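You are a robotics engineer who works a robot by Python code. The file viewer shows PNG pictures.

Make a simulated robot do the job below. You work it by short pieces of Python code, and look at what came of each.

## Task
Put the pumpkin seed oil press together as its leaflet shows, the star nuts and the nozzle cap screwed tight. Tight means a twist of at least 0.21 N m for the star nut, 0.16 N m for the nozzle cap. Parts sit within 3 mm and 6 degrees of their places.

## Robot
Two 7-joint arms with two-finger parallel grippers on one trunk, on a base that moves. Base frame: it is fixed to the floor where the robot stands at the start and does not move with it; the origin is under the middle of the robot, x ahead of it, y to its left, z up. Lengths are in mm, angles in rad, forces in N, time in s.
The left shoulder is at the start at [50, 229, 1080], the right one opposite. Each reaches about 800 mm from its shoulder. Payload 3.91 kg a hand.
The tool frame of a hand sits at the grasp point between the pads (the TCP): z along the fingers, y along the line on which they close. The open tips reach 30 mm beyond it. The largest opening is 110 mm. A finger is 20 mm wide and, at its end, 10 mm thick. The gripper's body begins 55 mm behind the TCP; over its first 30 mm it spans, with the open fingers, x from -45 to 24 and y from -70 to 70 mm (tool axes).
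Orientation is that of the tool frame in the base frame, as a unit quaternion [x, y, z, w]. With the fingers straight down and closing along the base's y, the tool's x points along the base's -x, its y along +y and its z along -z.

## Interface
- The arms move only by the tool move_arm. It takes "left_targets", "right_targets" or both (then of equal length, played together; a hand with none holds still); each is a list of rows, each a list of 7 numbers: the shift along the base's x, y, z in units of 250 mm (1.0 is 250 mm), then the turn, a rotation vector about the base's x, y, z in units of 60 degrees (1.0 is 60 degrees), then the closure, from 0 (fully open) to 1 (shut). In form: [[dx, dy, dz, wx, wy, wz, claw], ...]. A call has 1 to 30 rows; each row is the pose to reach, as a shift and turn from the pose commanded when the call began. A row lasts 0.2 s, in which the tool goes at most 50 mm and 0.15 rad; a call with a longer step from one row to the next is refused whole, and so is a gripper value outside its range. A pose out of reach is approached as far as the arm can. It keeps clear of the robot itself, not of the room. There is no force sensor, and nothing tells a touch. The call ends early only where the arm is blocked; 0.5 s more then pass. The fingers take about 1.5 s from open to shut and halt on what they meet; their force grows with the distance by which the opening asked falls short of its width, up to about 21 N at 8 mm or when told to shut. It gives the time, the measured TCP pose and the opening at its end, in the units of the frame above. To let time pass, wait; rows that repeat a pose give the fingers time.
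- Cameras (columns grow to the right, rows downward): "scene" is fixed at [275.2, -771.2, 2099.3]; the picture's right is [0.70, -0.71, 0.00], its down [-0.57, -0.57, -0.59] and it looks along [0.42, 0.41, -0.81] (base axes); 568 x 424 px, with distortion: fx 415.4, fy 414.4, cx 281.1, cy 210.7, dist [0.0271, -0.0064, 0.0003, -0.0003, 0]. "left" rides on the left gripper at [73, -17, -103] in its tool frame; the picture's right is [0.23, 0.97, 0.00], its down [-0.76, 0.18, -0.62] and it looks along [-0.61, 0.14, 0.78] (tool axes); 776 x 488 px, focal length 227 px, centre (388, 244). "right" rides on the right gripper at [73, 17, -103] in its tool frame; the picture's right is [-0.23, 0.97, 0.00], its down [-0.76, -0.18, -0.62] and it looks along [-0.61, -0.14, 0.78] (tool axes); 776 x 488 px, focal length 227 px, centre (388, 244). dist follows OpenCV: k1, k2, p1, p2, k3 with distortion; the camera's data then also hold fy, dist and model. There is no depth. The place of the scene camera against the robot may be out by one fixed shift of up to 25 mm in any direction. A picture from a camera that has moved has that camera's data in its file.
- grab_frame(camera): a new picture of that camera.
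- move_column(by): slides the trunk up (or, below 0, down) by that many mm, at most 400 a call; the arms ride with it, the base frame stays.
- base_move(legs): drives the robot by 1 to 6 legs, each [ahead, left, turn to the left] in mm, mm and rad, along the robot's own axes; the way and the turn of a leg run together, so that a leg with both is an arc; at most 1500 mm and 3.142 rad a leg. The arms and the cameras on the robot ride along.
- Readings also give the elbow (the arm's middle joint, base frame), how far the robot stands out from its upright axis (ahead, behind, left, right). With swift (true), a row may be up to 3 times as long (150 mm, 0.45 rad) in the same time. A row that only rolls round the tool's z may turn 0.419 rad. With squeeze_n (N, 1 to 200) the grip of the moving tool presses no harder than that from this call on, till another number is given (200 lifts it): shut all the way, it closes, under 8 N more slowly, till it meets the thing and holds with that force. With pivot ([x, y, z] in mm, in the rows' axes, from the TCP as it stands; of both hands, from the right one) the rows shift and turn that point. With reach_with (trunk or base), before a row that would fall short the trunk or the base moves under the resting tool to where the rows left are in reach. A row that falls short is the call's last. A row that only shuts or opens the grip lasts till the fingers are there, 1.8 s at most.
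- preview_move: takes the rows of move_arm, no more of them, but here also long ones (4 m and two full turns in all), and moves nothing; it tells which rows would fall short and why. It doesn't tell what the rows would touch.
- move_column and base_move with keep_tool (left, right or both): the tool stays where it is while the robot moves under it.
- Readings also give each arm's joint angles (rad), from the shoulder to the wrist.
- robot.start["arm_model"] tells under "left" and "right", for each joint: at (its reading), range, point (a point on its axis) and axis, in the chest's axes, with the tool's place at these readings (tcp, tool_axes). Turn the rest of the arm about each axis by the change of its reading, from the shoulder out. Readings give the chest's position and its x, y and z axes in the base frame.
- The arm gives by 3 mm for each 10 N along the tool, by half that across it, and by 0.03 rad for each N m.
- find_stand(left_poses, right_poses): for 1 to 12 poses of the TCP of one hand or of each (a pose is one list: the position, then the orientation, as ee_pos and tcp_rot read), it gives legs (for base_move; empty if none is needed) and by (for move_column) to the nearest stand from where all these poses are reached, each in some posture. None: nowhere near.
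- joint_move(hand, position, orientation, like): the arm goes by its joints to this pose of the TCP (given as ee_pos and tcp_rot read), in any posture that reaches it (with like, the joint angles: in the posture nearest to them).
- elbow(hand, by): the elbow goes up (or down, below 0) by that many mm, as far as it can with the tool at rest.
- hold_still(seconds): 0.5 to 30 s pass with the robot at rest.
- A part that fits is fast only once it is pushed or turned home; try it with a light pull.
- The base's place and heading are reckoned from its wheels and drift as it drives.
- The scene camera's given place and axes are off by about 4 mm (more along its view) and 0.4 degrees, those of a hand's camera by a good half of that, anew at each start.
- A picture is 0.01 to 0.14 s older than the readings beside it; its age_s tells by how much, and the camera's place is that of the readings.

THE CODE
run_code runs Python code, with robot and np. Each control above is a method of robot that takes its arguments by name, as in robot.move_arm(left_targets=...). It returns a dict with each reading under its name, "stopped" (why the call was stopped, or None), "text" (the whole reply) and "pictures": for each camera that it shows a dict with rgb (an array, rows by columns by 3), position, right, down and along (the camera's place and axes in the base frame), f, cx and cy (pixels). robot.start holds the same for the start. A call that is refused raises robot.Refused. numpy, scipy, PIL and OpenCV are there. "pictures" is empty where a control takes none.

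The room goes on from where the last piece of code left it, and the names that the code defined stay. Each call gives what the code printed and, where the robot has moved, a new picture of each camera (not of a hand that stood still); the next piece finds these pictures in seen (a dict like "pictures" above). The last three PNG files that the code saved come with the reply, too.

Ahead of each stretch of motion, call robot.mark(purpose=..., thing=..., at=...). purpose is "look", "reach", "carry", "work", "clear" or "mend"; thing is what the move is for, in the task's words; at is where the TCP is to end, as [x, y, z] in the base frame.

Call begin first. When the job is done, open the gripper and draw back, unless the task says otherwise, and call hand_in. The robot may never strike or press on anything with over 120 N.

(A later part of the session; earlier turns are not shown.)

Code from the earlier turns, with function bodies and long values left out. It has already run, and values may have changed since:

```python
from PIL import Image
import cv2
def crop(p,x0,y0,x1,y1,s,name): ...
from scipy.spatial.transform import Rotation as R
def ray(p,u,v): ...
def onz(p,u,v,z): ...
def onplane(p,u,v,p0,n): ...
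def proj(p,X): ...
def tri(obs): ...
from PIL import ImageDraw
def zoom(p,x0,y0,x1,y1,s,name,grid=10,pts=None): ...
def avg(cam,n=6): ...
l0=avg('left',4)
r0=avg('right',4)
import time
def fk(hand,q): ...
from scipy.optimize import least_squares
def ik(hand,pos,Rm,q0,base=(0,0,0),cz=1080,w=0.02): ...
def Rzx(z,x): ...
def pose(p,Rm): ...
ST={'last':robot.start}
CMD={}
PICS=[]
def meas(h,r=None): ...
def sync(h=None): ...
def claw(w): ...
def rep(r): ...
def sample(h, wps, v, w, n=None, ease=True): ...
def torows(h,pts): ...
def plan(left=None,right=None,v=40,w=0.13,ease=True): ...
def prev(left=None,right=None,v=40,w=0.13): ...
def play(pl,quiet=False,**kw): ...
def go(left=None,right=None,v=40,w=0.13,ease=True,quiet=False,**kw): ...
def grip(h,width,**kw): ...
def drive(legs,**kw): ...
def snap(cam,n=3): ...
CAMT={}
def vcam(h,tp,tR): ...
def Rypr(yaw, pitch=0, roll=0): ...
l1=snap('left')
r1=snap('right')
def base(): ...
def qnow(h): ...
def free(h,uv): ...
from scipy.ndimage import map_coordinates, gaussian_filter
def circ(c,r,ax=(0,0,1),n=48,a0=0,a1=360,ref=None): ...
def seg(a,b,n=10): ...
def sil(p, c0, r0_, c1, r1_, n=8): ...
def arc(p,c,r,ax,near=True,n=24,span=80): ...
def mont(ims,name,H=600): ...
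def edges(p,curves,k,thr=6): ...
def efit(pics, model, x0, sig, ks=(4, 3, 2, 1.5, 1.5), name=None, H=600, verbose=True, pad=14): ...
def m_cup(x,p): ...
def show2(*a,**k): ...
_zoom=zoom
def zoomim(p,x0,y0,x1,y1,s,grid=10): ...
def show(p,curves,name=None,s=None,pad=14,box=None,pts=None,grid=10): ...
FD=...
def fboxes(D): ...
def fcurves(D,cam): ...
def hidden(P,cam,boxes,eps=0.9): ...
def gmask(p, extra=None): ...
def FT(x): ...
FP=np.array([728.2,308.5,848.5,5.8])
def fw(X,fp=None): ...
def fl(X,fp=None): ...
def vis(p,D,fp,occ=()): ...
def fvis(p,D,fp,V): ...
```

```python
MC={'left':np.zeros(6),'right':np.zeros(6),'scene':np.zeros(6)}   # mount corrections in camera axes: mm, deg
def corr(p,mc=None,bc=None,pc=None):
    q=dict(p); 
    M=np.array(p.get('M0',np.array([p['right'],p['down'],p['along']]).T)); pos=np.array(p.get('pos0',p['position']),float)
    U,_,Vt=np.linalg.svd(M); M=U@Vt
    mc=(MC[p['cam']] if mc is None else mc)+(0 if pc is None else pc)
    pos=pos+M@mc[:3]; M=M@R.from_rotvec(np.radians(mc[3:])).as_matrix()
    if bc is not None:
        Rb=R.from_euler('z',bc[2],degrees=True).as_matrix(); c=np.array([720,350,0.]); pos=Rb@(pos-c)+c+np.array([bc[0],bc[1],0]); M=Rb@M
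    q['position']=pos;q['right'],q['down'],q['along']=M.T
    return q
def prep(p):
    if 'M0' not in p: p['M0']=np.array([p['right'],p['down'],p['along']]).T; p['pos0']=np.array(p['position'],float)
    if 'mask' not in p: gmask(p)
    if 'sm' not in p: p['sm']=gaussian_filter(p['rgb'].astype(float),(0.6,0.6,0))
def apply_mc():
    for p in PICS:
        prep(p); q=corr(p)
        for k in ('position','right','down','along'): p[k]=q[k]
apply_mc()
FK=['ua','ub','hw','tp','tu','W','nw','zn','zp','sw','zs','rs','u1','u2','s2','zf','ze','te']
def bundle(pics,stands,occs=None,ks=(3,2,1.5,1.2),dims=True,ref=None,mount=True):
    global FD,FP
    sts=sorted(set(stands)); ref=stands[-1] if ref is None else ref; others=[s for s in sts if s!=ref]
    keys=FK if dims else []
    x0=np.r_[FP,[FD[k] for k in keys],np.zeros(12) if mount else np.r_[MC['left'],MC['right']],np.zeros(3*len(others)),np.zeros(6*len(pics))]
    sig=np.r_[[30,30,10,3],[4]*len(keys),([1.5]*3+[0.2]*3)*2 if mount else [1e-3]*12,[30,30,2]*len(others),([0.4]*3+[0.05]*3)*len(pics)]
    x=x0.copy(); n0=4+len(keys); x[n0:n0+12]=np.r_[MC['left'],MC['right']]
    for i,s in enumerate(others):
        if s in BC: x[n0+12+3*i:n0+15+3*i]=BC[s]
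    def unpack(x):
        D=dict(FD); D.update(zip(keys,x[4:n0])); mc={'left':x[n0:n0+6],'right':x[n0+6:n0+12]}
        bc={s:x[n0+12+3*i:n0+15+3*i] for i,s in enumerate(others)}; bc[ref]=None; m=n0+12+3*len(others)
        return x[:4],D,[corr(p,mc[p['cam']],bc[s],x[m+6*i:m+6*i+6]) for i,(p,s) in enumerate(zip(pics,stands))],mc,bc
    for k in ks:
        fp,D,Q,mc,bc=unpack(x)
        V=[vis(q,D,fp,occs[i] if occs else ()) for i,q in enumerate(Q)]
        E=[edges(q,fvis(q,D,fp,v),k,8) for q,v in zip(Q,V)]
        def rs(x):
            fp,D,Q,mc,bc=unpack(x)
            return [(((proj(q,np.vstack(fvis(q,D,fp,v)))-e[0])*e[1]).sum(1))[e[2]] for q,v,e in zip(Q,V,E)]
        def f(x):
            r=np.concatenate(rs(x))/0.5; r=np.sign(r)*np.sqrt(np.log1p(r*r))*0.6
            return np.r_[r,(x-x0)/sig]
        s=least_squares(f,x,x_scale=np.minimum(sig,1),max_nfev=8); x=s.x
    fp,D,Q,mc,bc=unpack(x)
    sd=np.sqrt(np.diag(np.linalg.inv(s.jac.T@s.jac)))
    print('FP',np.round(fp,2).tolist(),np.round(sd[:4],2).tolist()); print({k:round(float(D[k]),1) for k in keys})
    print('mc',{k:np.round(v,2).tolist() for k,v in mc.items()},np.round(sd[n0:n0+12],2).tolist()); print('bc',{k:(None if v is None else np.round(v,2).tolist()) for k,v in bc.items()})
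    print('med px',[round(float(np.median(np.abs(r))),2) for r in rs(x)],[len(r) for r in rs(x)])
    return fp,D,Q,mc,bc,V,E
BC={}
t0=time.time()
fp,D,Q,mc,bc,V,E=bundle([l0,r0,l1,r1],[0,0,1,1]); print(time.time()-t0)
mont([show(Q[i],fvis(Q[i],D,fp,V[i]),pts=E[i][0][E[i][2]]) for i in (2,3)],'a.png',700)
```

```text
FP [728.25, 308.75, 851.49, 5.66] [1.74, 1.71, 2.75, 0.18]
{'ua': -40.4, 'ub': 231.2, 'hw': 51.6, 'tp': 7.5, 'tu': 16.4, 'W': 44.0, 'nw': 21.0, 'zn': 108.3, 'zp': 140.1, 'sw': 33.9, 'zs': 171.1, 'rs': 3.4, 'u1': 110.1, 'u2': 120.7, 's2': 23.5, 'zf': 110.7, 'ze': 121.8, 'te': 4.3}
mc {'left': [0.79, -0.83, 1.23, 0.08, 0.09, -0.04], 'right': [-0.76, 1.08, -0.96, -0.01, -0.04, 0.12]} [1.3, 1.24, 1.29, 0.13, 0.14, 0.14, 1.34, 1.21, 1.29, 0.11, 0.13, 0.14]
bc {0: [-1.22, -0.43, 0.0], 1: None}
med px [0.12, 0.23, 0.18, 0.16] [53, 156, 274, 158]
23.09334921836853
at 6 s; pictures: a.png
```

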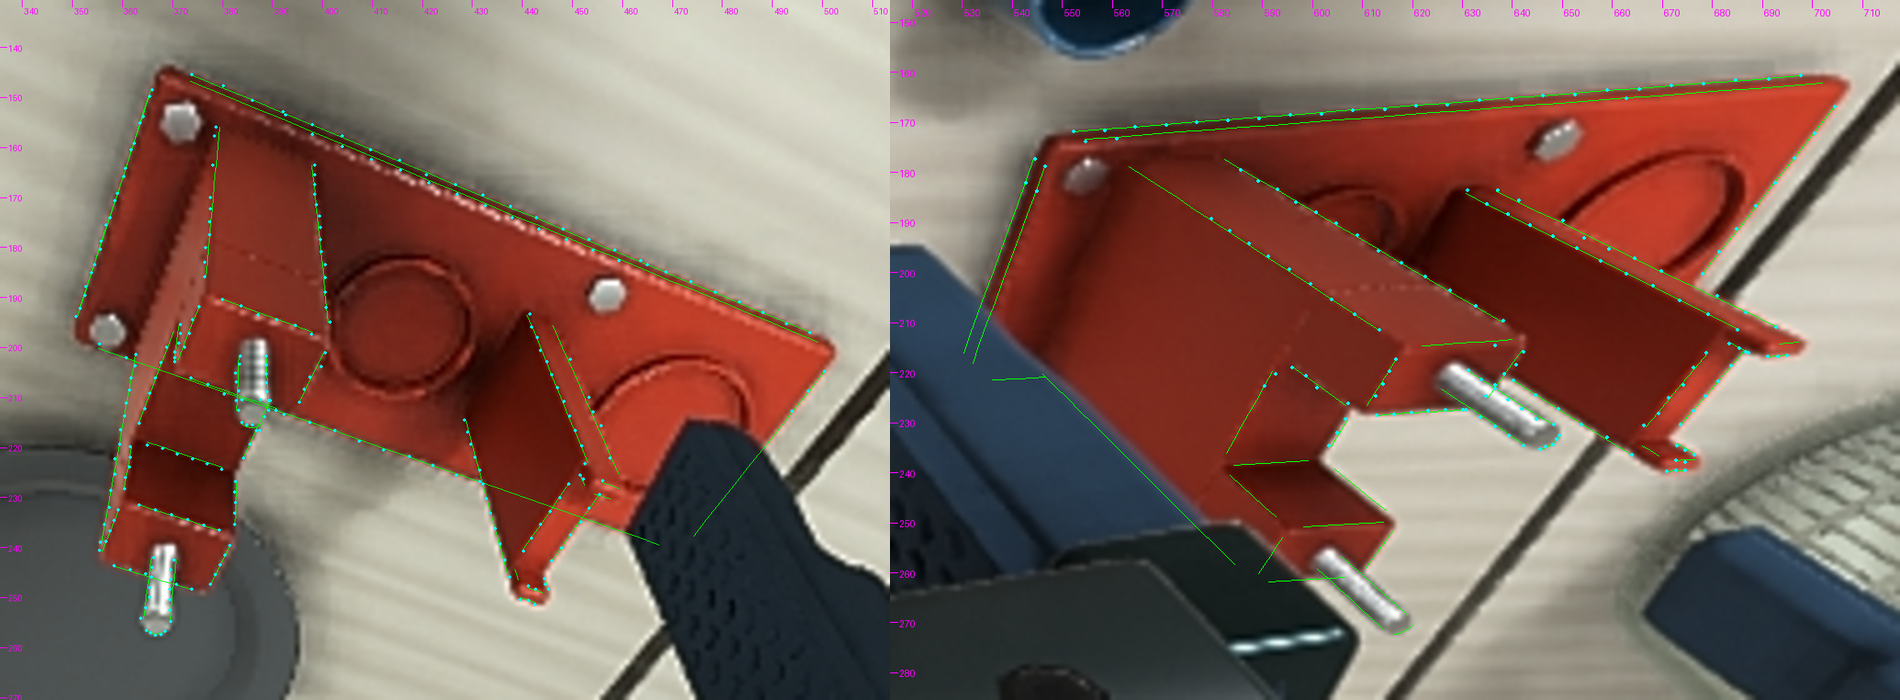

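```python
FP=fp.copy(); FD=D; MC.update(mc); apply_mc()
def track(h,wps,q=None,b=None,cz=None,start=None,show_=True):
    q=qnow(h) if q is None else q; b=base() if b is None else b; cz=cz or ST['last']['chest position'][2]
    p0,R0=start or CMD[h][:2]
    for x in wps:
        p1=np.array(x[0],float); R1=x[1]; rv=R.from_matrix(R1@R0.T).as_rotvec()
        n=int(max(np.linalg.norm(p1-p0)/80,np.linalg.norm(rv)/0.35))+1; worst=0
        for i in range(1,n+1):
            q,e1,e2=ik(h,p0+(p1-p0)*i/n,R.from_rotvec(rv*i/n).as_matrix()@R0,q,b,cz); worst=max(worst,e1+e2*100)
        p0,R0=p1,R1
        el=R.from_euler('z',b[2]).apply(fk(h,q)[2][3])+[b[0],b[1],cz]
        if show_: print(h,p1,np.round(q,2).tolist(),'err %.1f'%worst,'elbow',el)
    return q
Y=lambda a:Rypr(a)
track('left',[([613,235,1000],Y(120)),([613,235,892],Y(120)),([613,235,990],Y(120)),([630,400,990],Y(200)),([710,495,980],Y(276)),([710,495,900],Y(276)),([710,495,1000],Y(276)),([503,168,1000],Y(276)),([503,168,918],Y(276)),([721,380,1060],Y(276)),([721,380,926],Y(276)),([712,-34,1060],Y(276)),([712,-34,885],Y(276))])
def m_ring(x,p): return [circ(fw([0,x[0],x[1]]),x[2]),circ(fw([0,x[0],x[1]]),x[3])]
mont([show(p,m_ring([71.7,11,24.5,27],p)+m_ring([187,11,28,30.5],p)) for p in (l1,r1)],'a.png',500)
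```

```text
left [ 613.  235. 1000.] [1.83, 0.57, -1.73, 1.7, -1.35, 1.53, -0.19] err 0.0 elbow [ 400.9  448.1 1197.8]
left [613. 235. 892.] [1.66, 0.56, -1.84, 1.71, -1.53, 1.34, -0.17] err 0.0 elbow [ 410.9  447.6 1148.6]
left [613. 235. 990.] [1.82, 0.57, -1.74, 1.7, -1.37, 1.51, -0.19] err 0.0 elbow [ 401.7  448.7 1193.1]
left [630. 400. 990.] [1.86, 0.81, -1.84, 1.48, -1.37, 1.53, 0.74] err 0.0 elbow [ 344.9  495.2 1189.4]
left [710. 495. 980.] [1.75, 0.53, -1.89, 0.69, -1.3, 1.54, 1.56] err 0.0 elbow [ 414.3  440.3 1172.7]
left [710. 495. 900.] [1.61, 0.53, -1.9, 0.69, -1.31, 1.4, 1.56] err 0.0 elbow [ 417.6  440.9 1135. ]
left [ 710.  495. 1000.] [1.78, 0.52, -1.89, 0.67, -1.29, 1.58, 1.55] err 0.0 elbow [ 415.   437.6 1181.3]
left [ 503.  168. 1000.] [2.01, 0.56, -1.82, 2.13, -1.26, 1.38, 2.92] err 0.0 elbow [ 388.9  441.3 1241.7]
left [503. 168. 918.] [1.86, 0.52, -1.95, 2.15, -1.48, 1.24, 2.98] err 0.0 elbow [ 409.2  437.6 1202.6]
left [ 721.  380. 1060.] [1.9, 0.43, -1.85, 0.88, -1.25, 1.66, 1.85] err 0.0 elbow [ 423.8  412.9 1218.4]
left [721. 380. 926.] [1.7, 0.47, -1.9, 0.99, -1.32, 1.41, 1.9] err 0.0 elbow [ 427.3  427.1 1159.8]
left [ 712.  -34. 1060.] [1.84, -0.38, -1.57, 0.65, -1.34, 1.68, 2.47] err 12.8 elbow [ 479.6  174.1 1203.6]
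left [712. -34. 885.] [1.45, -0.38, -1.57, 0.69, -1.68, 1.5, 2.49] err 7.1 elbow [ 487.   176.  1095.4]
at 6 s; pictures: a.png
```

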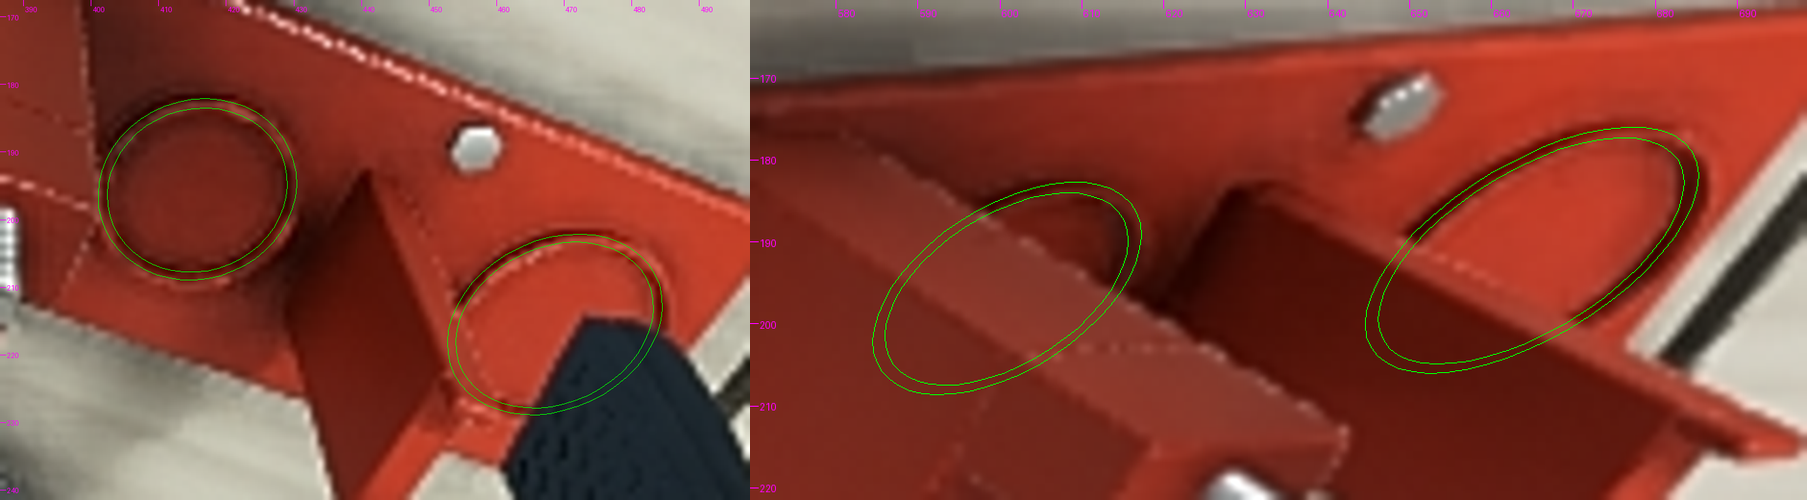

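```python
robot.mark(purpose='reach',thing='blue cup',at=[613,235,892])
L=[([613,235,985],Y(120),claw(80))]; Rr=[([760,-250,1185],Rypr(-15,18,-15)),([670,-110,1175],Rypr(5,18,0))]
r=prev(left=L,right=Rr,w=0.14)
if 'short' not in r['text']:
    go(left=L,right=Rr,w=0.14); l2=snap('left'); r3=snap('right'); apply_mc()
    x=efit([l2],m_cup,[613.4,235.3,851,895,26],[5,5,.3,1,1],name='a.png')
```

```text
16 rows: every row is in reach
t 9.9 stopped None base [193.1, 1.8, 0.253] chest z 1130.2
  left [613.6 234.7 986.4] err [ 0.6 -0.3  1.4] 0.3deg w 80.0 elbow [401.0, 444.4, 1215.0] q [1.902, 0.552, -1.862, 1.7, -1.309, 1.429, -0.209]
  right [ 669.7 -110.3 1175.9] err [-0.3 -0.3  0.9] 0.3deg w 110.0 elbow [506.6, -383.4, 1274.5] q [2.33, 0.869, -1.765, 1.854, -1.283, 1.681, -2.021]
fit [614.27, 232.28, 850.95, 895.46, 24.86] sd [0.19, 0.2, 0.3, 0.71, 0.13] med px [0.32] [73]
at 10 s; pictures: scene, right, left, a.png
```

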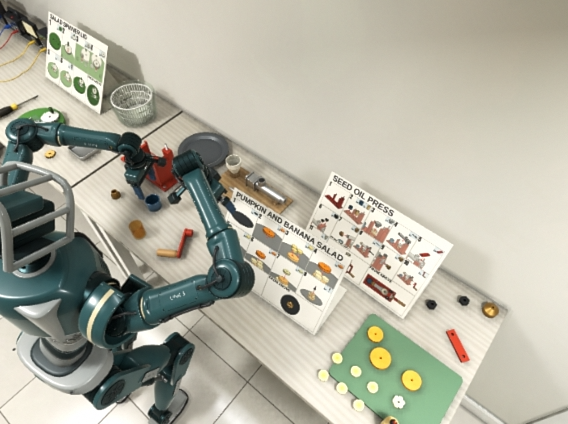

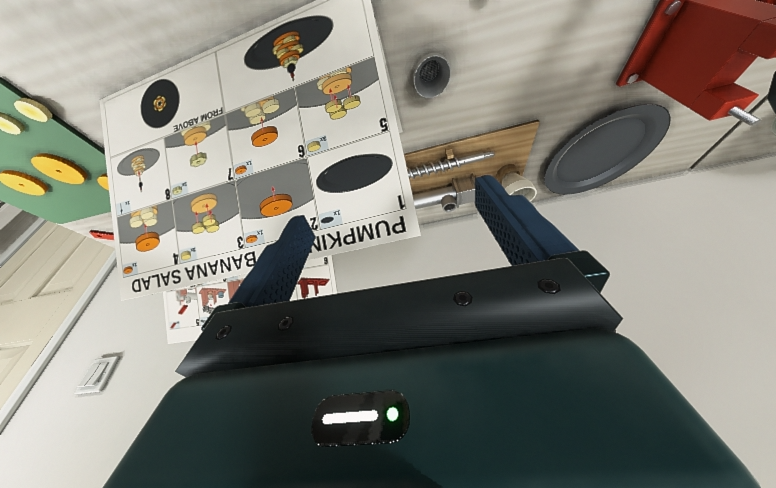

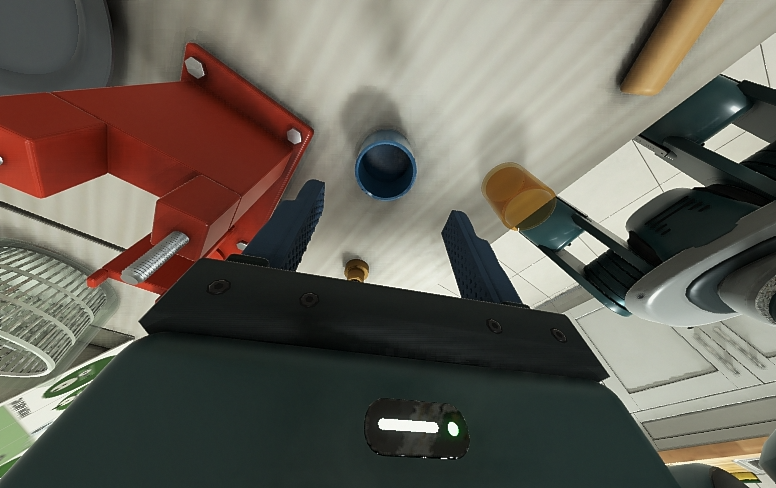

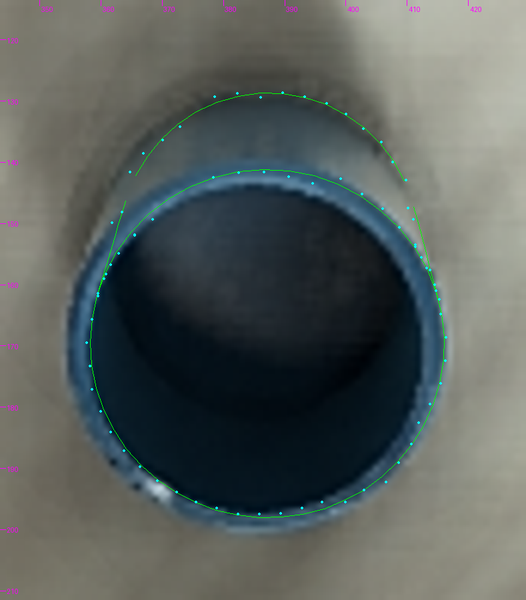

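```python
fp,D,Q,mc,bc,V,E=bundle([l0,r0,l1,r1,r3,l2],[0,0,1,1,1,1],ks=(4,2.5,1.5,1.2))
FP=fp.copy(); FD=D; MC.update(mc); apply_mc()
show(Q[5],fvis(Q[5],D,fp,V[5]),'b.png',pts=E[5][0][E[5][2]])
def m_cup2(x,p):
    cx,cy,z0,z1,r,ri=x; a=[cx,cy,z0];b=[cx,cy,z1]
    return [circ(b,r),circ(b,ri),arc(p,a,r,(0,0,1),True,16,60)]
x=efit([l2],m_cup2,[613.4,234,851,895,26,23],[5,5,.3,.5,1,1],ks=(1.5,1.2,1),name='a.png')
x=efit([l1,r1,l2],m_cup2,x,[5,5,2,2,1,1],ks=(1.2,1,1),name='a.png')
x=efit([r1,l2],m_cup,[502.6,167.6,851,910,23],[5,5,1,2,1],ks=(3,2,1),name='c.png')
```

```text
FP [728.26, 307.82, 853.92, 5.7] [0.54, 0.56, 1.78, 0.15]
{'ua': -40.7, 'ub': 233.6, 'hw': 52.0, 'tp': 0.1, 'tu': 16.1, 'W': 43.8, 'nw': 21.4, 'zn': 106.7, 'zp': 138.6, 'sw': 33.9, 'zs': 169.8, 'rs': 3.5, 'u1': 109.3, 'u2': 119.9, 's2': 23.4, 'zf': 109.5, 'ze': 120.6, 'te': 4.2}
mc {'left': [0.42, 0.03, 1.36, 0.17, 0.01, -0.13], 'right': [-0.87, 0.96, -0.54, -0.14, -0.02, 0.06]} [0.54, 0.84, 0.96, 0.08, 0.11, 0.12, 0.99, 1.02, 1.06, 0.08, 0.11, 0.11]
bc {0: [0.28, 0.28, -0.05], 1: None}
med px [0.12, 0.2, 0.18, 0.17, 0.17, 0.2] [61, 147, 275, 170, 105, 167]
fit [614.18, 233.5, 850.94, 895.17, 25.11, 22.57] sd [0.14, 0.15, 0.29, 0.46, 0.11, 0.14] med px [0.31] [71]
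fit [614.22, 234.43, 849.92, 894.24, 24.63, 23.27] sd [0.07, 0.1, 0.5, 0.23, 0.07, 0.09] med px [0.31, 0.28, 0.31] [64, 89, 62]
fit [503.86, 168.13, 852.11, 909.24, 22.89] sd [0.08, 0.07, 0.32, 0.18, 0.06] med px [0.14, 0.26] [74, 64]
at 10 s; pictures: b.png, a.png, c.png
```

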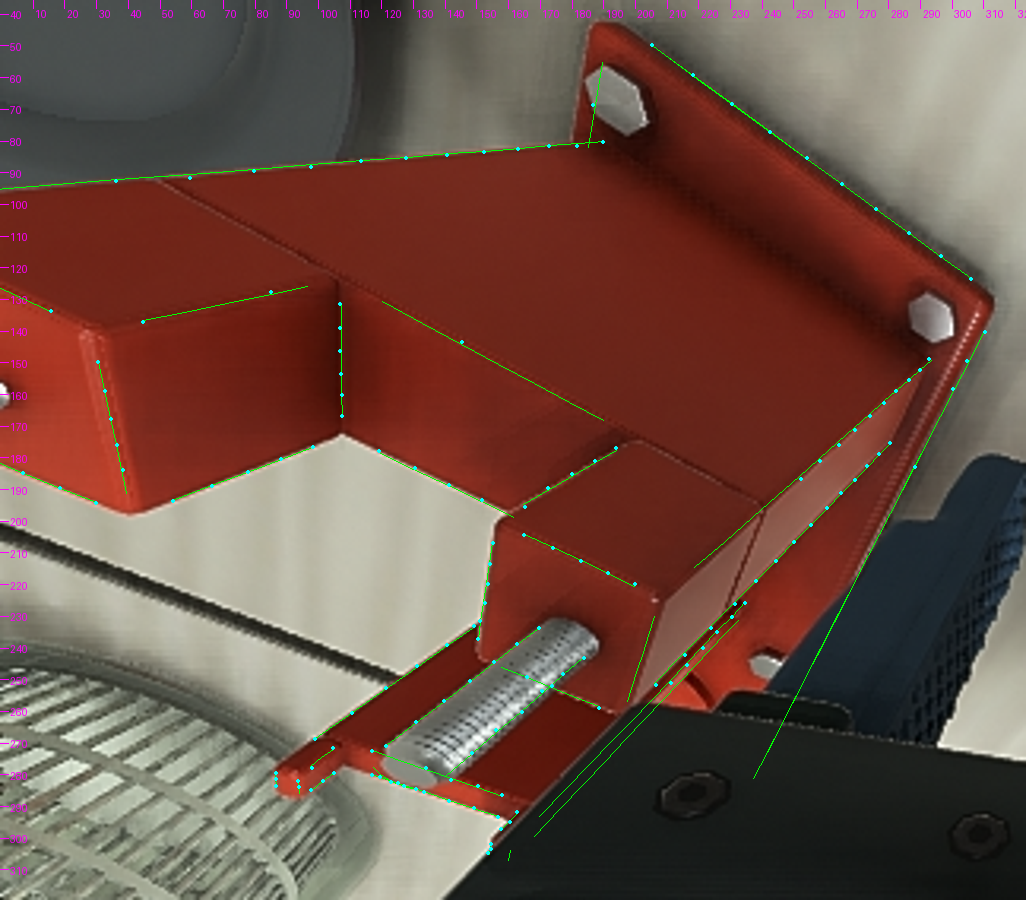

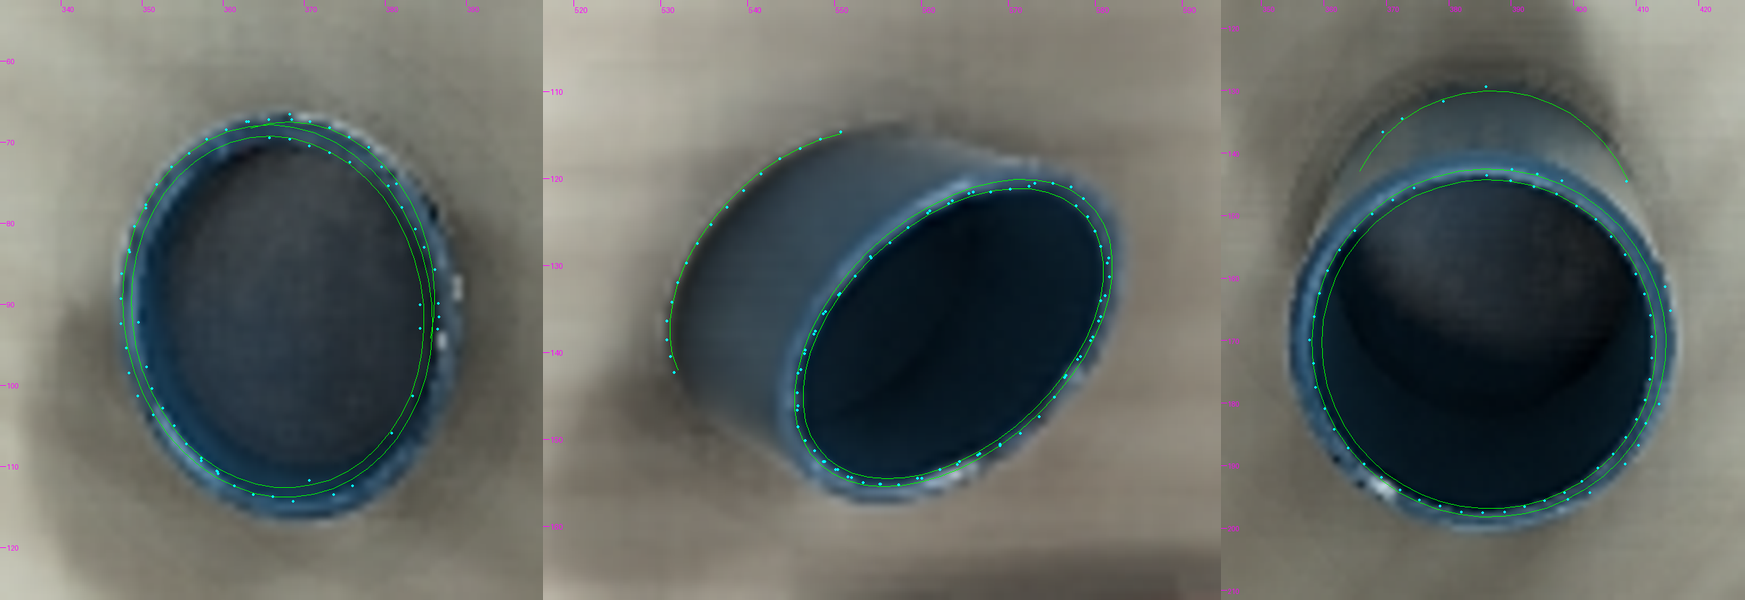

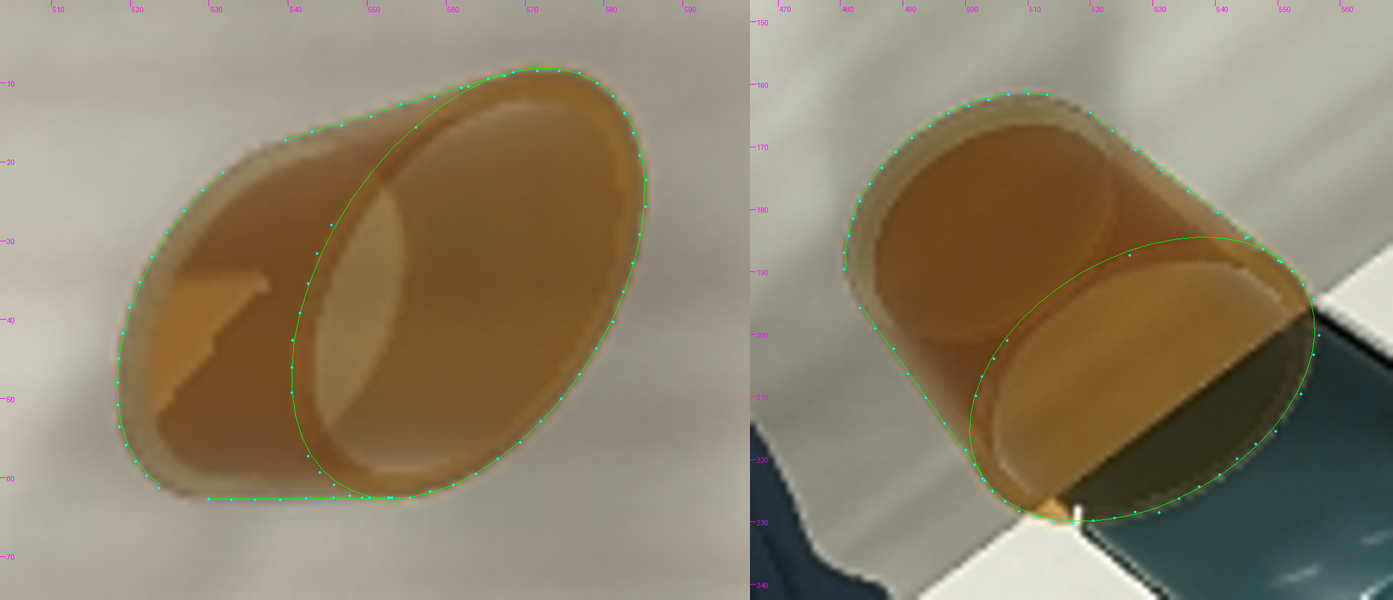

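```python
def fedges(g):
    L=[];X=np.array([1.,0,0]);U=np.array([0,1.,0]);Z=np.array([0,0,1.])
    def S(a,b,n,n1,n2): L.append((a,b,n,n1,n2))
    for h,nz in ((0,-Z),(g['tp'],Z)):
        for s in (-1,1): S((s*g['hw'],g['ua'],h),(s*g['hw'],g['ub'],h),24,s*X,nz)
        for u,nu in ((g['ua'],-U),(g['ub'],U)): S((-g['hw'],u,h),(g['hw'],u,h),10,nu,nz)
    for s in (-1,1):
        for u,nu in ((-g['tu'],-U),(g['tu'],U)):
            S((s*g['W'],u,g['tp']),(s*g['W'],u,g['zp']),16,s*X,nu); S((s*g['nw'],u,g['zn']),(s*g['nw'],u,g['zp']),6,-s*X,nu); S((s*g['nw'],u,g['zp']),(s*g['W'],u,g['zp']),6,Z,nu)
        for a,nx in ((g['W'],s*X),(g['nw'],-s*X)): S((s*a,-g['tu'],g['zp']),(s*a,g['tu'],g['zp']),7,nx,Z)
        si=g['s2']-g['te']
        for u,nu in ((g['u1'],-U),(g['u2'],U)):
            S((s*g['s2'],u,g['tp']),(s*g['s2'],u,g['ze']),14,s*X,nu); S((s*si,u,g['zf']),(s*si,u,g['ze']),3,-s*X,nu)
        S((s*g['s2'],g['u1'],g['ze']),(s*g['s2'],g['u2'],g['ze']),3,s*X,Z);S((s*si,g['u1'],g['ze']),(s*si,g['u2'],g['ze']),3,-s*X,Z)
    for u,nu in ((-g['tu'],-U),(g['tu'],U)): S((-g['nw'],u,g['zn']),(g['nw'],u,g['zn']),8,nu,Z)
    for u,nu in ((g['u1'],-U),(g['u2'],U)): S((-g['s2']+g['te'],u,g['zf']),(g['s2']-g['te'],u,g['zf']),7,nu,Z)
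    return L
_TS={n:(np.arange(1,n+1)/(n+1))[:,None] for n in range(1,40)}
def fcurves(g,cam):
    C=[np.array(a,float)+_TS[n]*(np.array(b,float)-np.array(a,float)) for a,b,n,_,_ in fedges(g)]
    pp={'position':cam}
    for s in (-1,1):
        C+=sil(pp,(s*g['sw'],0,g['zp']+4),g['rs'],(s*g['sw'],0,g['zs']-2),g['rs'],8)
        C.append(arc(pp,(s*g['sw'],0,g['zs']),g['rs']-0.2,(0,0,1),False,5,50))
    return C
def vis(p,D,fp,occ=()):
    cam=fl(p['position'],fp); out=[]; Ed=fedges(D)
    for i,c in enumerate(fcurves(D,cam)):
        v=~hidden(c,cam,fboxes(D)+list(occ))
        if i<len(Ed):
            d=cam-c.mean(0); 
            if (d@Ed[i][3])*(d@Ed[i][4])>0: v&=False
        out.append(v)
    return out
FD0=dict(FD); FD0.update(hw=52,tp=8,ua=-40.5,ub=232,tu=16,W=44,nw=21,zn=110,zp=141,sw=34,zs=172,rs=3.5,u1=110,u2=120,s2=23.5,zf=112,ze=123,te=4.2)
FD=dict(FD0); FP[2]=851
fp,D,Q,mc,bc,V,E=bundle([l0,r0,l1,r1,r3,l2],[0,0,1,1,1,1],ks=(3,2,1.5,1.2))
show(Q[5],fvis(Q[5],D,fp,V[5]),'b.png',pts=E[5][0][E[5][2]])
mont([show(Q[i],fvis(Q[i],D,fp,V[i]),pts=E[i][0][E[i][2]]) for i in (2,3)],'a.png',700)
```

```text
FP [728.31, 308.02, 852.58, 5.8] [0.56, 0.59, 1.8, 0.16]
{'ua': -40.4, 'ub': 229.2, 'hw': 51.4, 'tp': 7.8, 'tu': 16.3, 'W': 43.6, 'nw': 21.5, 'zn': 107.2, 'zp': 139.7, 'sw': 34.0, 'zs': 170.8, 'rs': 3.5, 'u1': 109.4, 'u2': 119.5, 's2': 23.5, 'zf': 111.0, 'ze': 121.5, 'te': 4.5}
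mc {'left': [0.41, -0.16, 1.53, 0.15, 0.04, -0.19], 'right': [-0.92, 0.9, -1.26, -0.19, -0.08, 0.01]} [0.56, 0.86, 0.97, 0.09, 0.11, 0.13, 1.01, 1.05, 1.07, 0.09, 0.11, 0.11]
bc {0: [0.26, 0.07, 0.15], 1: None}
med px [0.15, 0.16, 0.19, 0.16, 0.22, 0.18] [34, 103, 194, 127, 73, 124]
at 10 s; pictures: b.png, a.png
```

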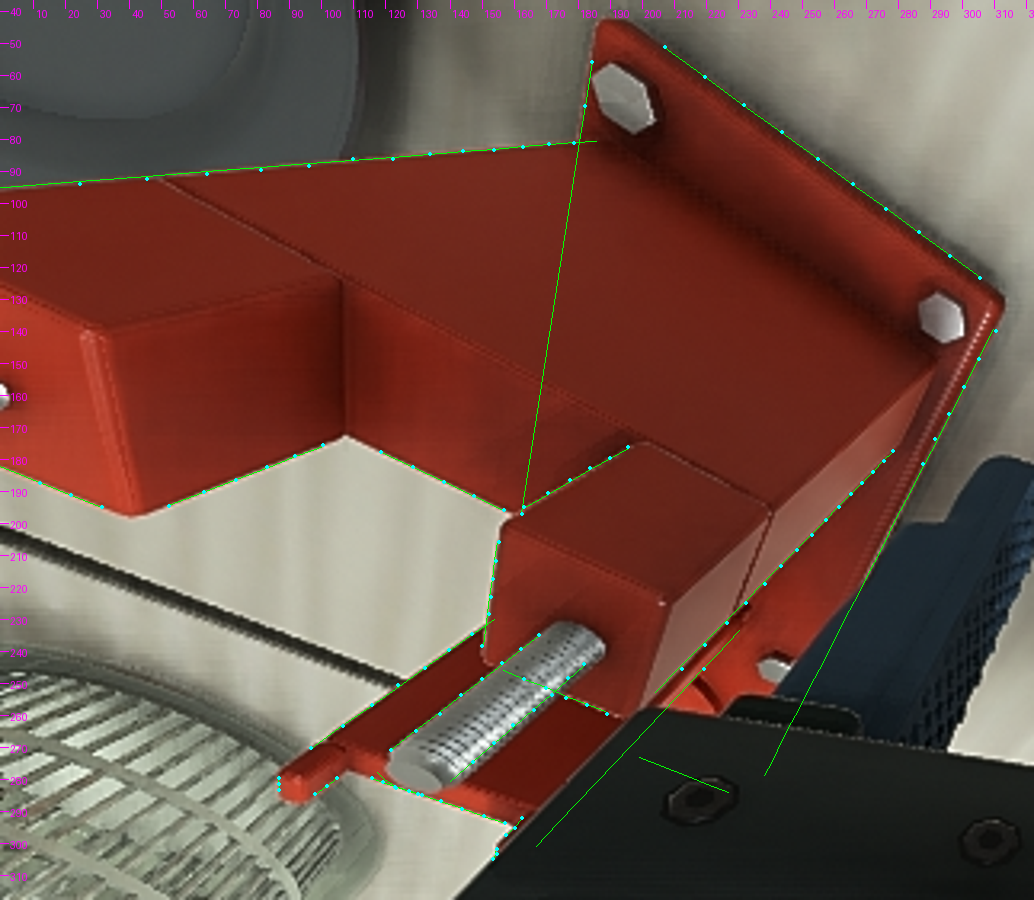

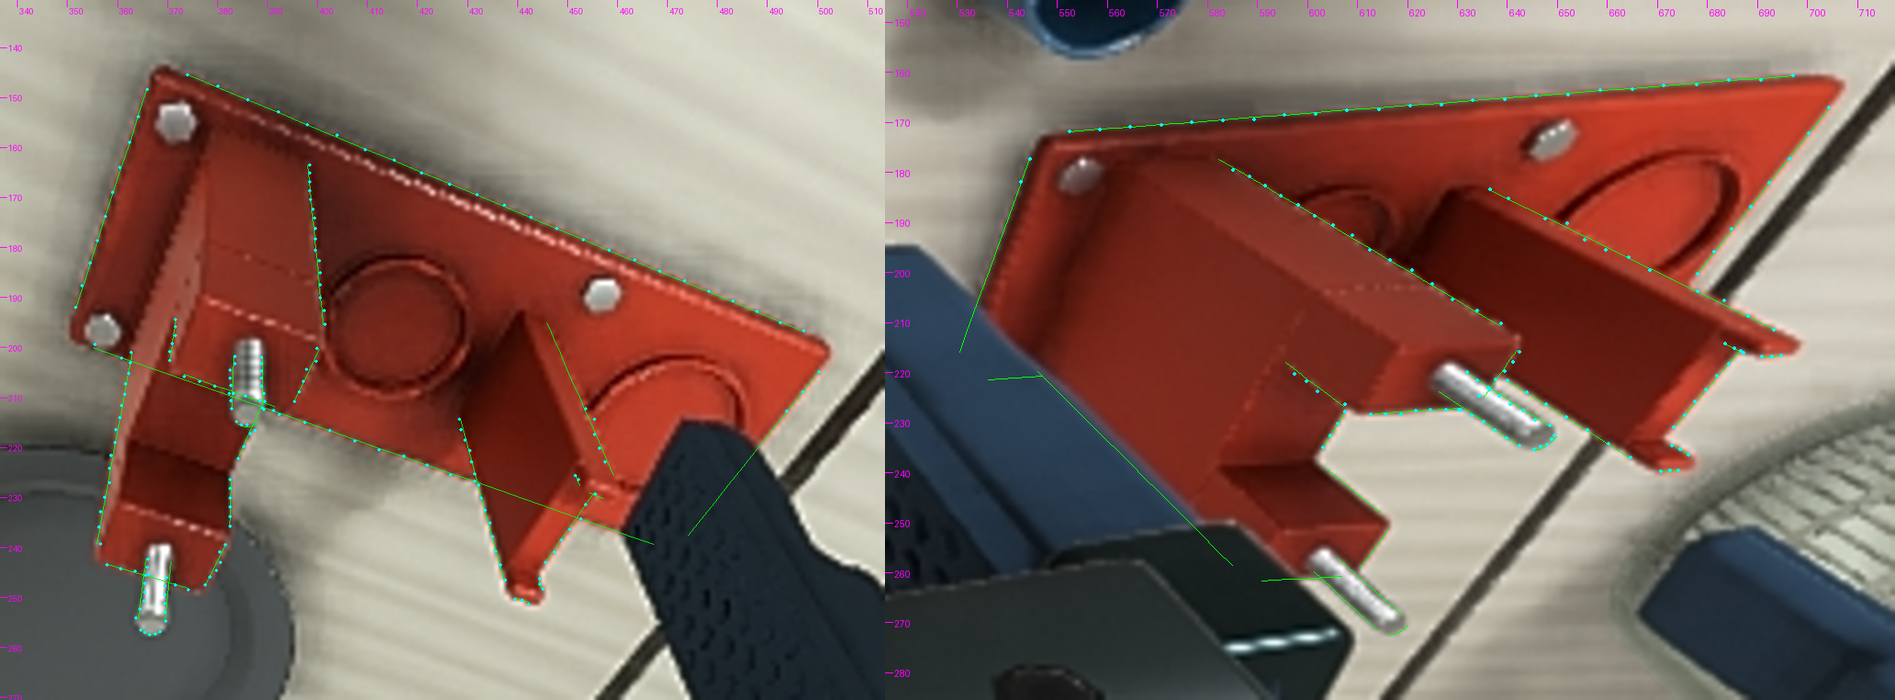

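```python
FP=fp.copy(); FD=D; MC.update(mc); apply_mc()
robot.mark(purpose='reach',thing='blue cup',at=[614,234,895])
go(left=[([614,234.3,895],None,claw(72))],v=30)
l3=snap('left'); apply_mc()
x=efit([l3],m_cup2,[614.2,234.3,851,895,26,23],[5,5,.3,.5,1,1],ks=(2,1.5,1),name='a.png')
print('cup in tool',(np.array([x[0],x[1],x[3]])-l3['tp'])@l3['tR'])
grip('left',40)
l4=snap('left'); apply_mc()
```

```text
t 11.9 stopped None base [193.1, 1.8, 0.253] chest z 1133.3
  left [614.6 234.7 894.7] err [ 0.6  0.4 -0.3] 0.4deg w 72.5 elbow [417.4, 437.0, 1173.7] q [1.747, 0.525, -1.951, 1.693, -1.452, 1.269, -0.18]
  right [ 669.8 -110.5 1175.9] err [-0.2 -0.5  0.9] 0.3deg w 110.0 elbow [504.8, -386.6, 1274.3] q [2.328, 0.871, -1.766, 1.857, -1.286, 1.679, -2.021]
fit [614.03, 235.81, 851.28, 894.06, 27.09, 24.21] sd [0.18, 0.2, 0.29, 0.35, 0.12, 0.1] med px [0.2] [95]
cup in tool [-1.2 -0.1  0.6]
t 12.7 stopped None base [193.1, 1.8, 0.253] chest z 1133.3
  left [614.6 234.6 894.7] err [ 0.6  0.3 -0.3] 0.4deg w 53.1 elbow [417.4, 437.0, 1173.7] q [1.747, 0.525, -1.951, 1.693, -1.452, 1.269, -0.178]
  right [ 669.8 -110.5 1175.9] err [-0.2 -0.5  0.9] 0.3deg w 110.0 elbow [505.8, -385.3, 1277.5] q [2.328, 0.871, -1.766, 1.857, -1.286, 1.679, -2.021]
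at 13 s; pictures: scene, left, a.png
```

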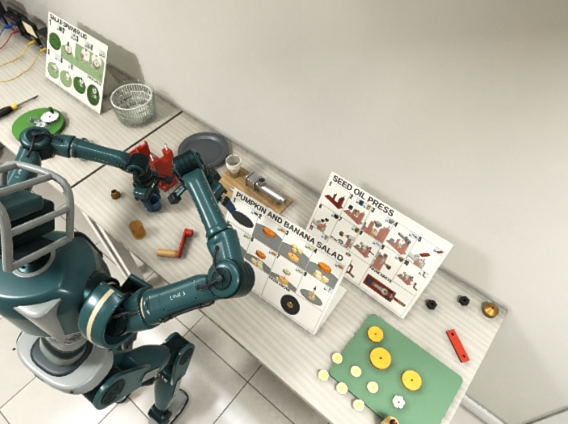

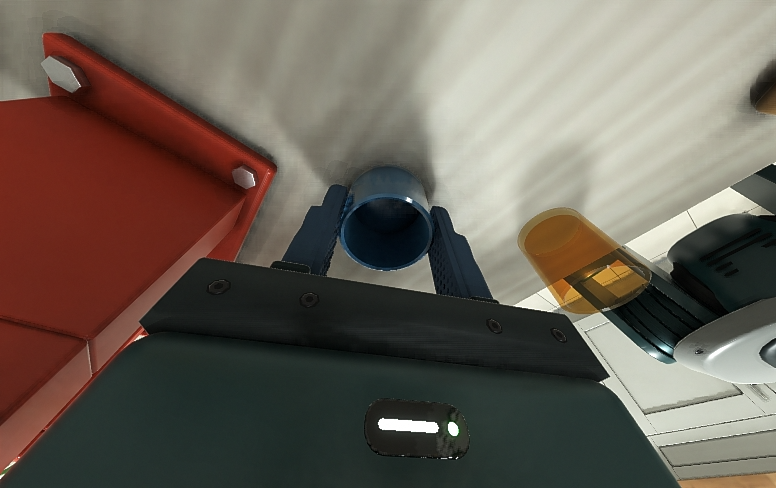

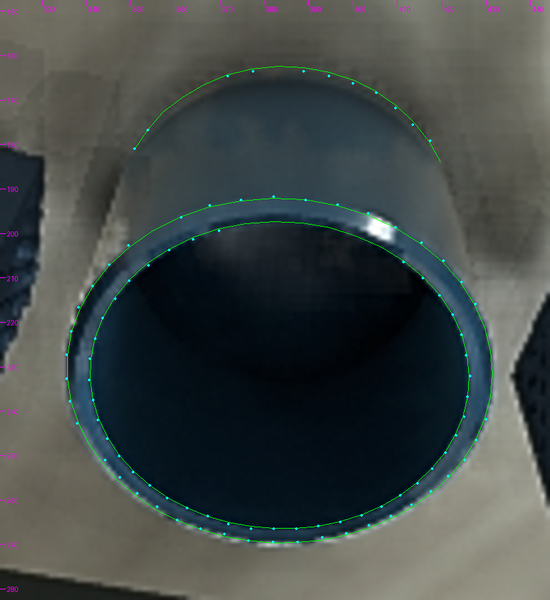

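```python
def tw(p,X): return p['tp']+np.array(X,float)@p['tR'].T
def tcam(p):
    # the picture with its camera given in the tool frame
    q=dict(p); t,Rc=CAMT[p['cam']]; mc=MC[p['cam']]
    q['position']=t+Rc@mc[:3]; M=Rc@R.from_rotvec(np.radians(mc[3:])).as_matrix(); q['right'],q['down'],q['along']=M.T
    return q
def upd_camt():
    for h in ('left','right'):
        ps=[p for p in PICS if p['cam']==h]
        t=np.mean([p['tR'].T@(p['pos0']-p['tp']) for p in ps],0)
        Rc=R.from_matrix(np.array([p['tR'].T@p['M0'] for p in ps])).mean().as_matrix()
        CAMT[h]=(t,Rc)
upd_camt(); print(CAMT['left'][0],CAMT['right'][0])
def m_cupT(x,p):
    b=[x[0],x[1],x[2]]; return [circ(b,x[3]),circ(b,x[4])]
q=tcam(l4); q.pop('mask')
xb=efit([q],m_cupT,[-1,0,0.5,27,24],[3,3,3,.1,.3],ks=(3,2,1),name='a.png')
robot.mark(purpose='carry',thing='blue cup',at=[709,494,903])
T=fw([0,186.5,0])
L=[([610,238,1000],Y(135)),([640,380,1035],Y(205)),([T[0],T[1],1010],Y(270)),([T[0],T[1],935],Y(275.8))]
r=prev(left=L,w=0.14)
if 'short' not in r['text']:
    go(left=L,w=0.14); l5=snap('left'); apply_mc()
```

```text
[  73.9  -16.6 -104. ] [  74.4   16.7 -102.9]
fit [-2.08, 0.64, 1.49, 26.98, 24.14] sd [0.31, 0.09, 0.43, 0.1, 0.11] med px [0.17] [79]
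24 rows: every row is in reach
t 17.9 stopped None base [193.1, 1.8, 0.253] chest z 1130.5
  left [711.1 492.8 933.5] err [ 1.6 -0.8 -1.5] 0.3deg w 53.1 elbow [414.9, 437.6, 1167.0] q [1.728, 0.51, -2.079, 0.7, -1.147, 1.408, 1.541]
  right [ 669.9 -110.5 1175.9] err [-0.1 -0.5  0.9] 0.3deg w 110.0 elbow [505.6, -383.8, 1277.7] q [2.328, 0.871, -1.766, 1.854, -1.285, 1.679, -2.021]
at 18 s; pictures: scene, left, a.png
```

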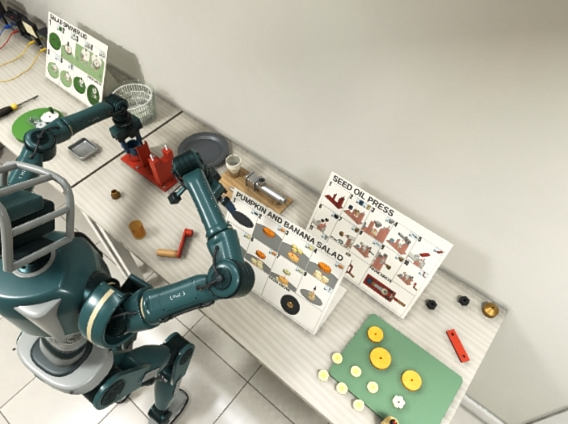

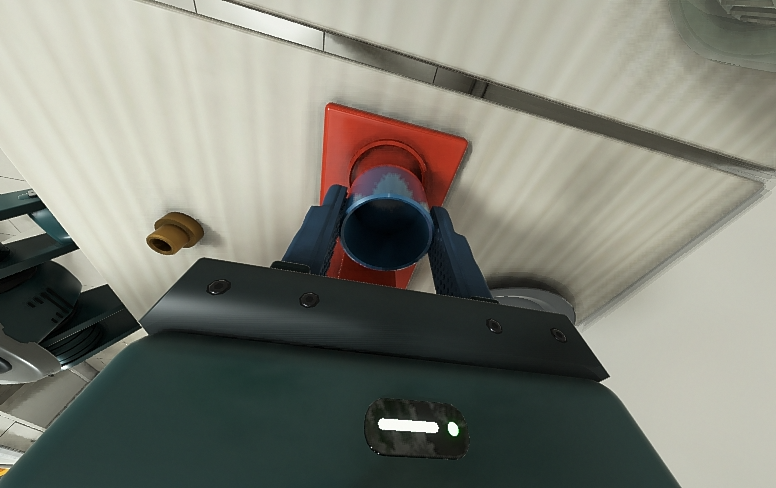

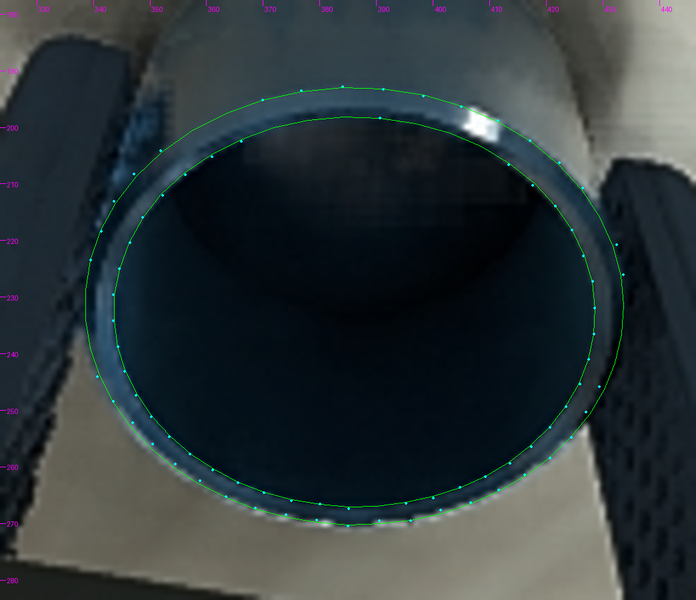

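```python
def cylpts(c0,c1,r,ax=(0,0,1)): return np.vstack([circ(c0,r,ax,16),circ(c1,r,ax,16)])
def t2w(p,X):
    # tool-frame point (as measured by tcam) to the world through the picture's own camera pose
    c=tcam(p); Mc=np.array([c['right'],c['down'],c['along']]).T; Mw=np.array([p['right'],p['down'],p['along']]).T
    return p['position']+((np.array(X,float)-c['position'])@Mc)@Mw.T
gmask(l5,[tw(l5,cylpts([-2,0,0],[-2,0,46],28)),tw(l5,cylpts([-2,0,0],[-2,0,-40],28))])
fp,D,Q,mc,bc,V,E=bundle([l0,r0,l1,r1,r3,l2,l3,l5],[0,0,1,1,1,1,1,1],ks=(3,2,1.2))
FP=fp.copy(); FD=D; MC.update(mc); apply_mc()
q=tcam(l5); q.pop('mask')
xb=efit([q],m_cupT,xb,[3,3,3,.1,.3],ks=(2,1))
print('cup rim in frame coords',fl(t2w(l5,xb[:3])),'bottom',fl(t2w(l5,xb[:3]+[0,0,44])))
show(Q[7],fvis(Q[7],D,fp,V[7])+[circ(fw([0,186.5,11]),28.5),circ(fw([0,186.5,11]),31.5)],'a.png',box=(300,90,490,230),s=7)
```

```text
FP [727.78, 308.36, 853.91, 5.86] [0.33, 0.39, 1.53, 0.12]
{'ua': -40.4, 'ub': 229.1, 'hw': 51.3, 'tp': 7.8, 'tu': 16.2, 'W': 43.7, 'nw': 21.5, 'zn': 106.7, 'zp': 139.2, 'sw': 33.8, 'zs': 170.3, 'rs': 3.5, 'u1': 109.1, 'u2': 119.2, 's2': 23.5, 'zf': 110.5, 'ze': 121.1, 'te': 4.5}
mc {'left': [0.4, 0.09, 1.45, 0.12, 0.12, -0.22], 'right': [-0.46, 0.9, -1.03, -0.17, 0.01, 0.04]} [0.46, 0.83, 0.94, 0.08, 0.09, 0.11, 0.93, 1.05, 1.07, 0.09, 0.11, 0.1]
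bc {0: [0.35, 0.1, 0.11], 1: None}
med px [0.18, 0.14, 0.19, 0.13, 0.2, 0.18, 0.15, 0.08] [34, 102, 193, 127, 71, 122, 32, 19]
fit [-1.8, 0.73, 0.43, 27.0, 23.98] sd [0.3, 0.08, 0.42, 0.1, 0.11] med px [0.12] [82]
cup rim in frame coords [  1.  183.4  79.4] bottom [  1.1 183.2  35.4]
at 18 s; pictures: a.png
```

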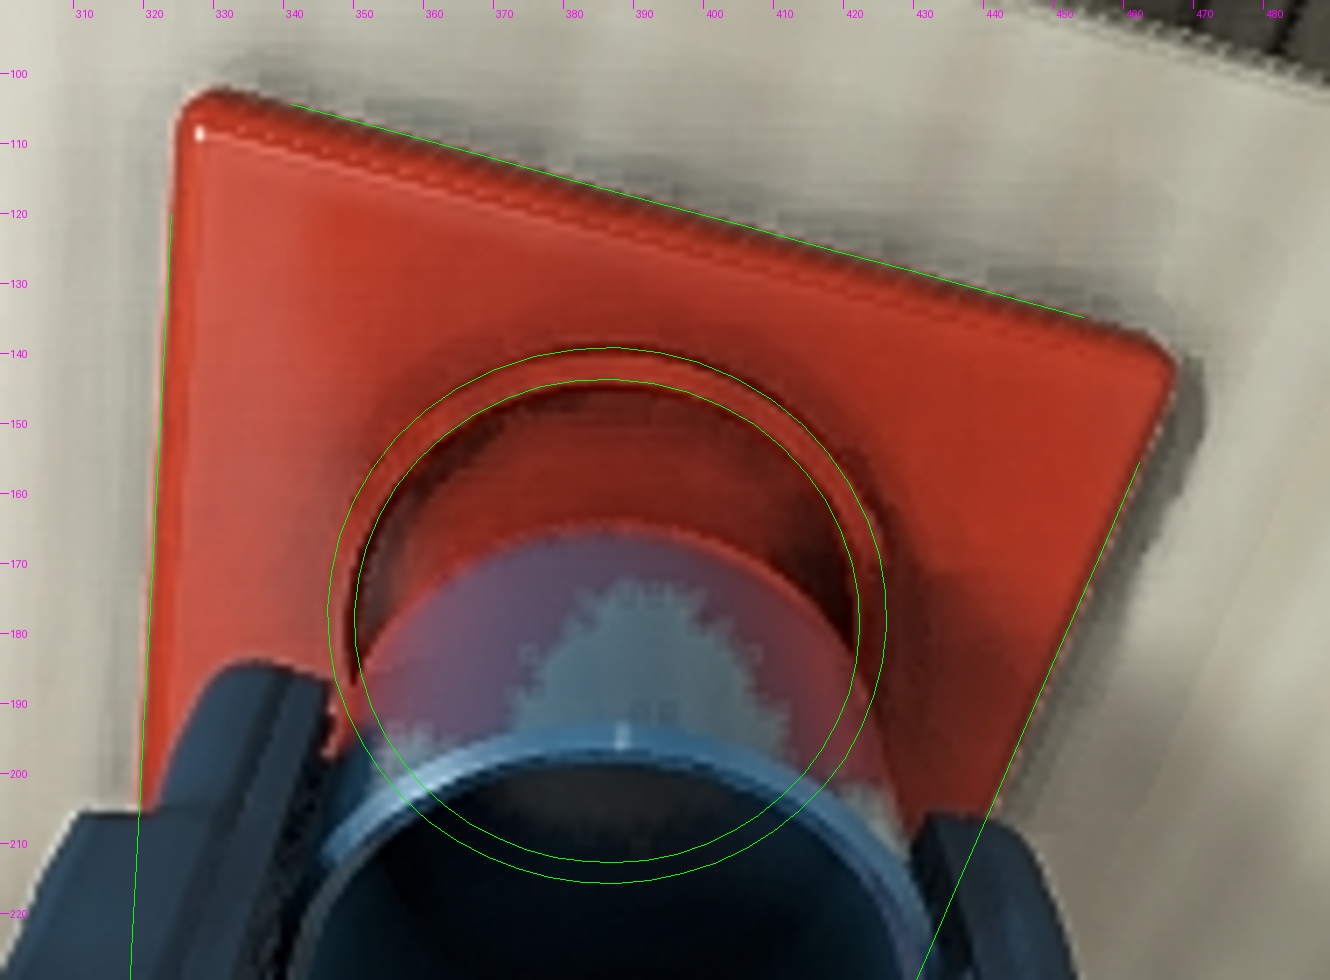

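```python
def fv(v,fp=None): return FT(FP if fp is None else fp)[0]@np.array(v,float)
p=CMD['left'][0]+fv([-1,2.6,0])
go(left=[([p[0],p[1],922],None),([p[0],p[1],904.5],None)],v=10)
l6=snap('left'); apply_mc()
q=tcam(l6); q.pop('mask')
xb=efit([q],m_cupT,xb,[3,3,3,.1,.3],ks=(2,1))
print('cup rim in frame coords',fl(t2w(l6,xb[:3])))
show(l6,[circ(fw([0,186,11]),29)],'a.png',box=(300,110,490,280),s=6)
```

```text
t 19.4 stopped None base [193.1, 1.8, 0.253] chest z 1130.5
  left [709.4 495.2 906.4] err [ 1.2 -0.9  1.9] 0.3deg w 53.1 elbow [419.3, 438.6, 1152.3] q [1.676, 0.51, -2.075, 0.688, -1.152, 1.363, 1.531]
  right [ 669.6 -110.7 1176. ] err [-0.4 -0.7  1. ] 0.3deg w 110.0 elbow [505.6, -383.8, 1277.7] q [2.328, 0.871, -1.766, 1.854, -1.285, 1.679, -2.021]
fit [-1.7, 0.73, 0.27, 27.0, 23.95] sd [0.3, 0.08, 0.42, 0.1, 0.1] med px [0.11] [82]
cup rim in frame coords [  0.8 184.3  51.7]
at 19 s; pictures: scene, left, a.png
```

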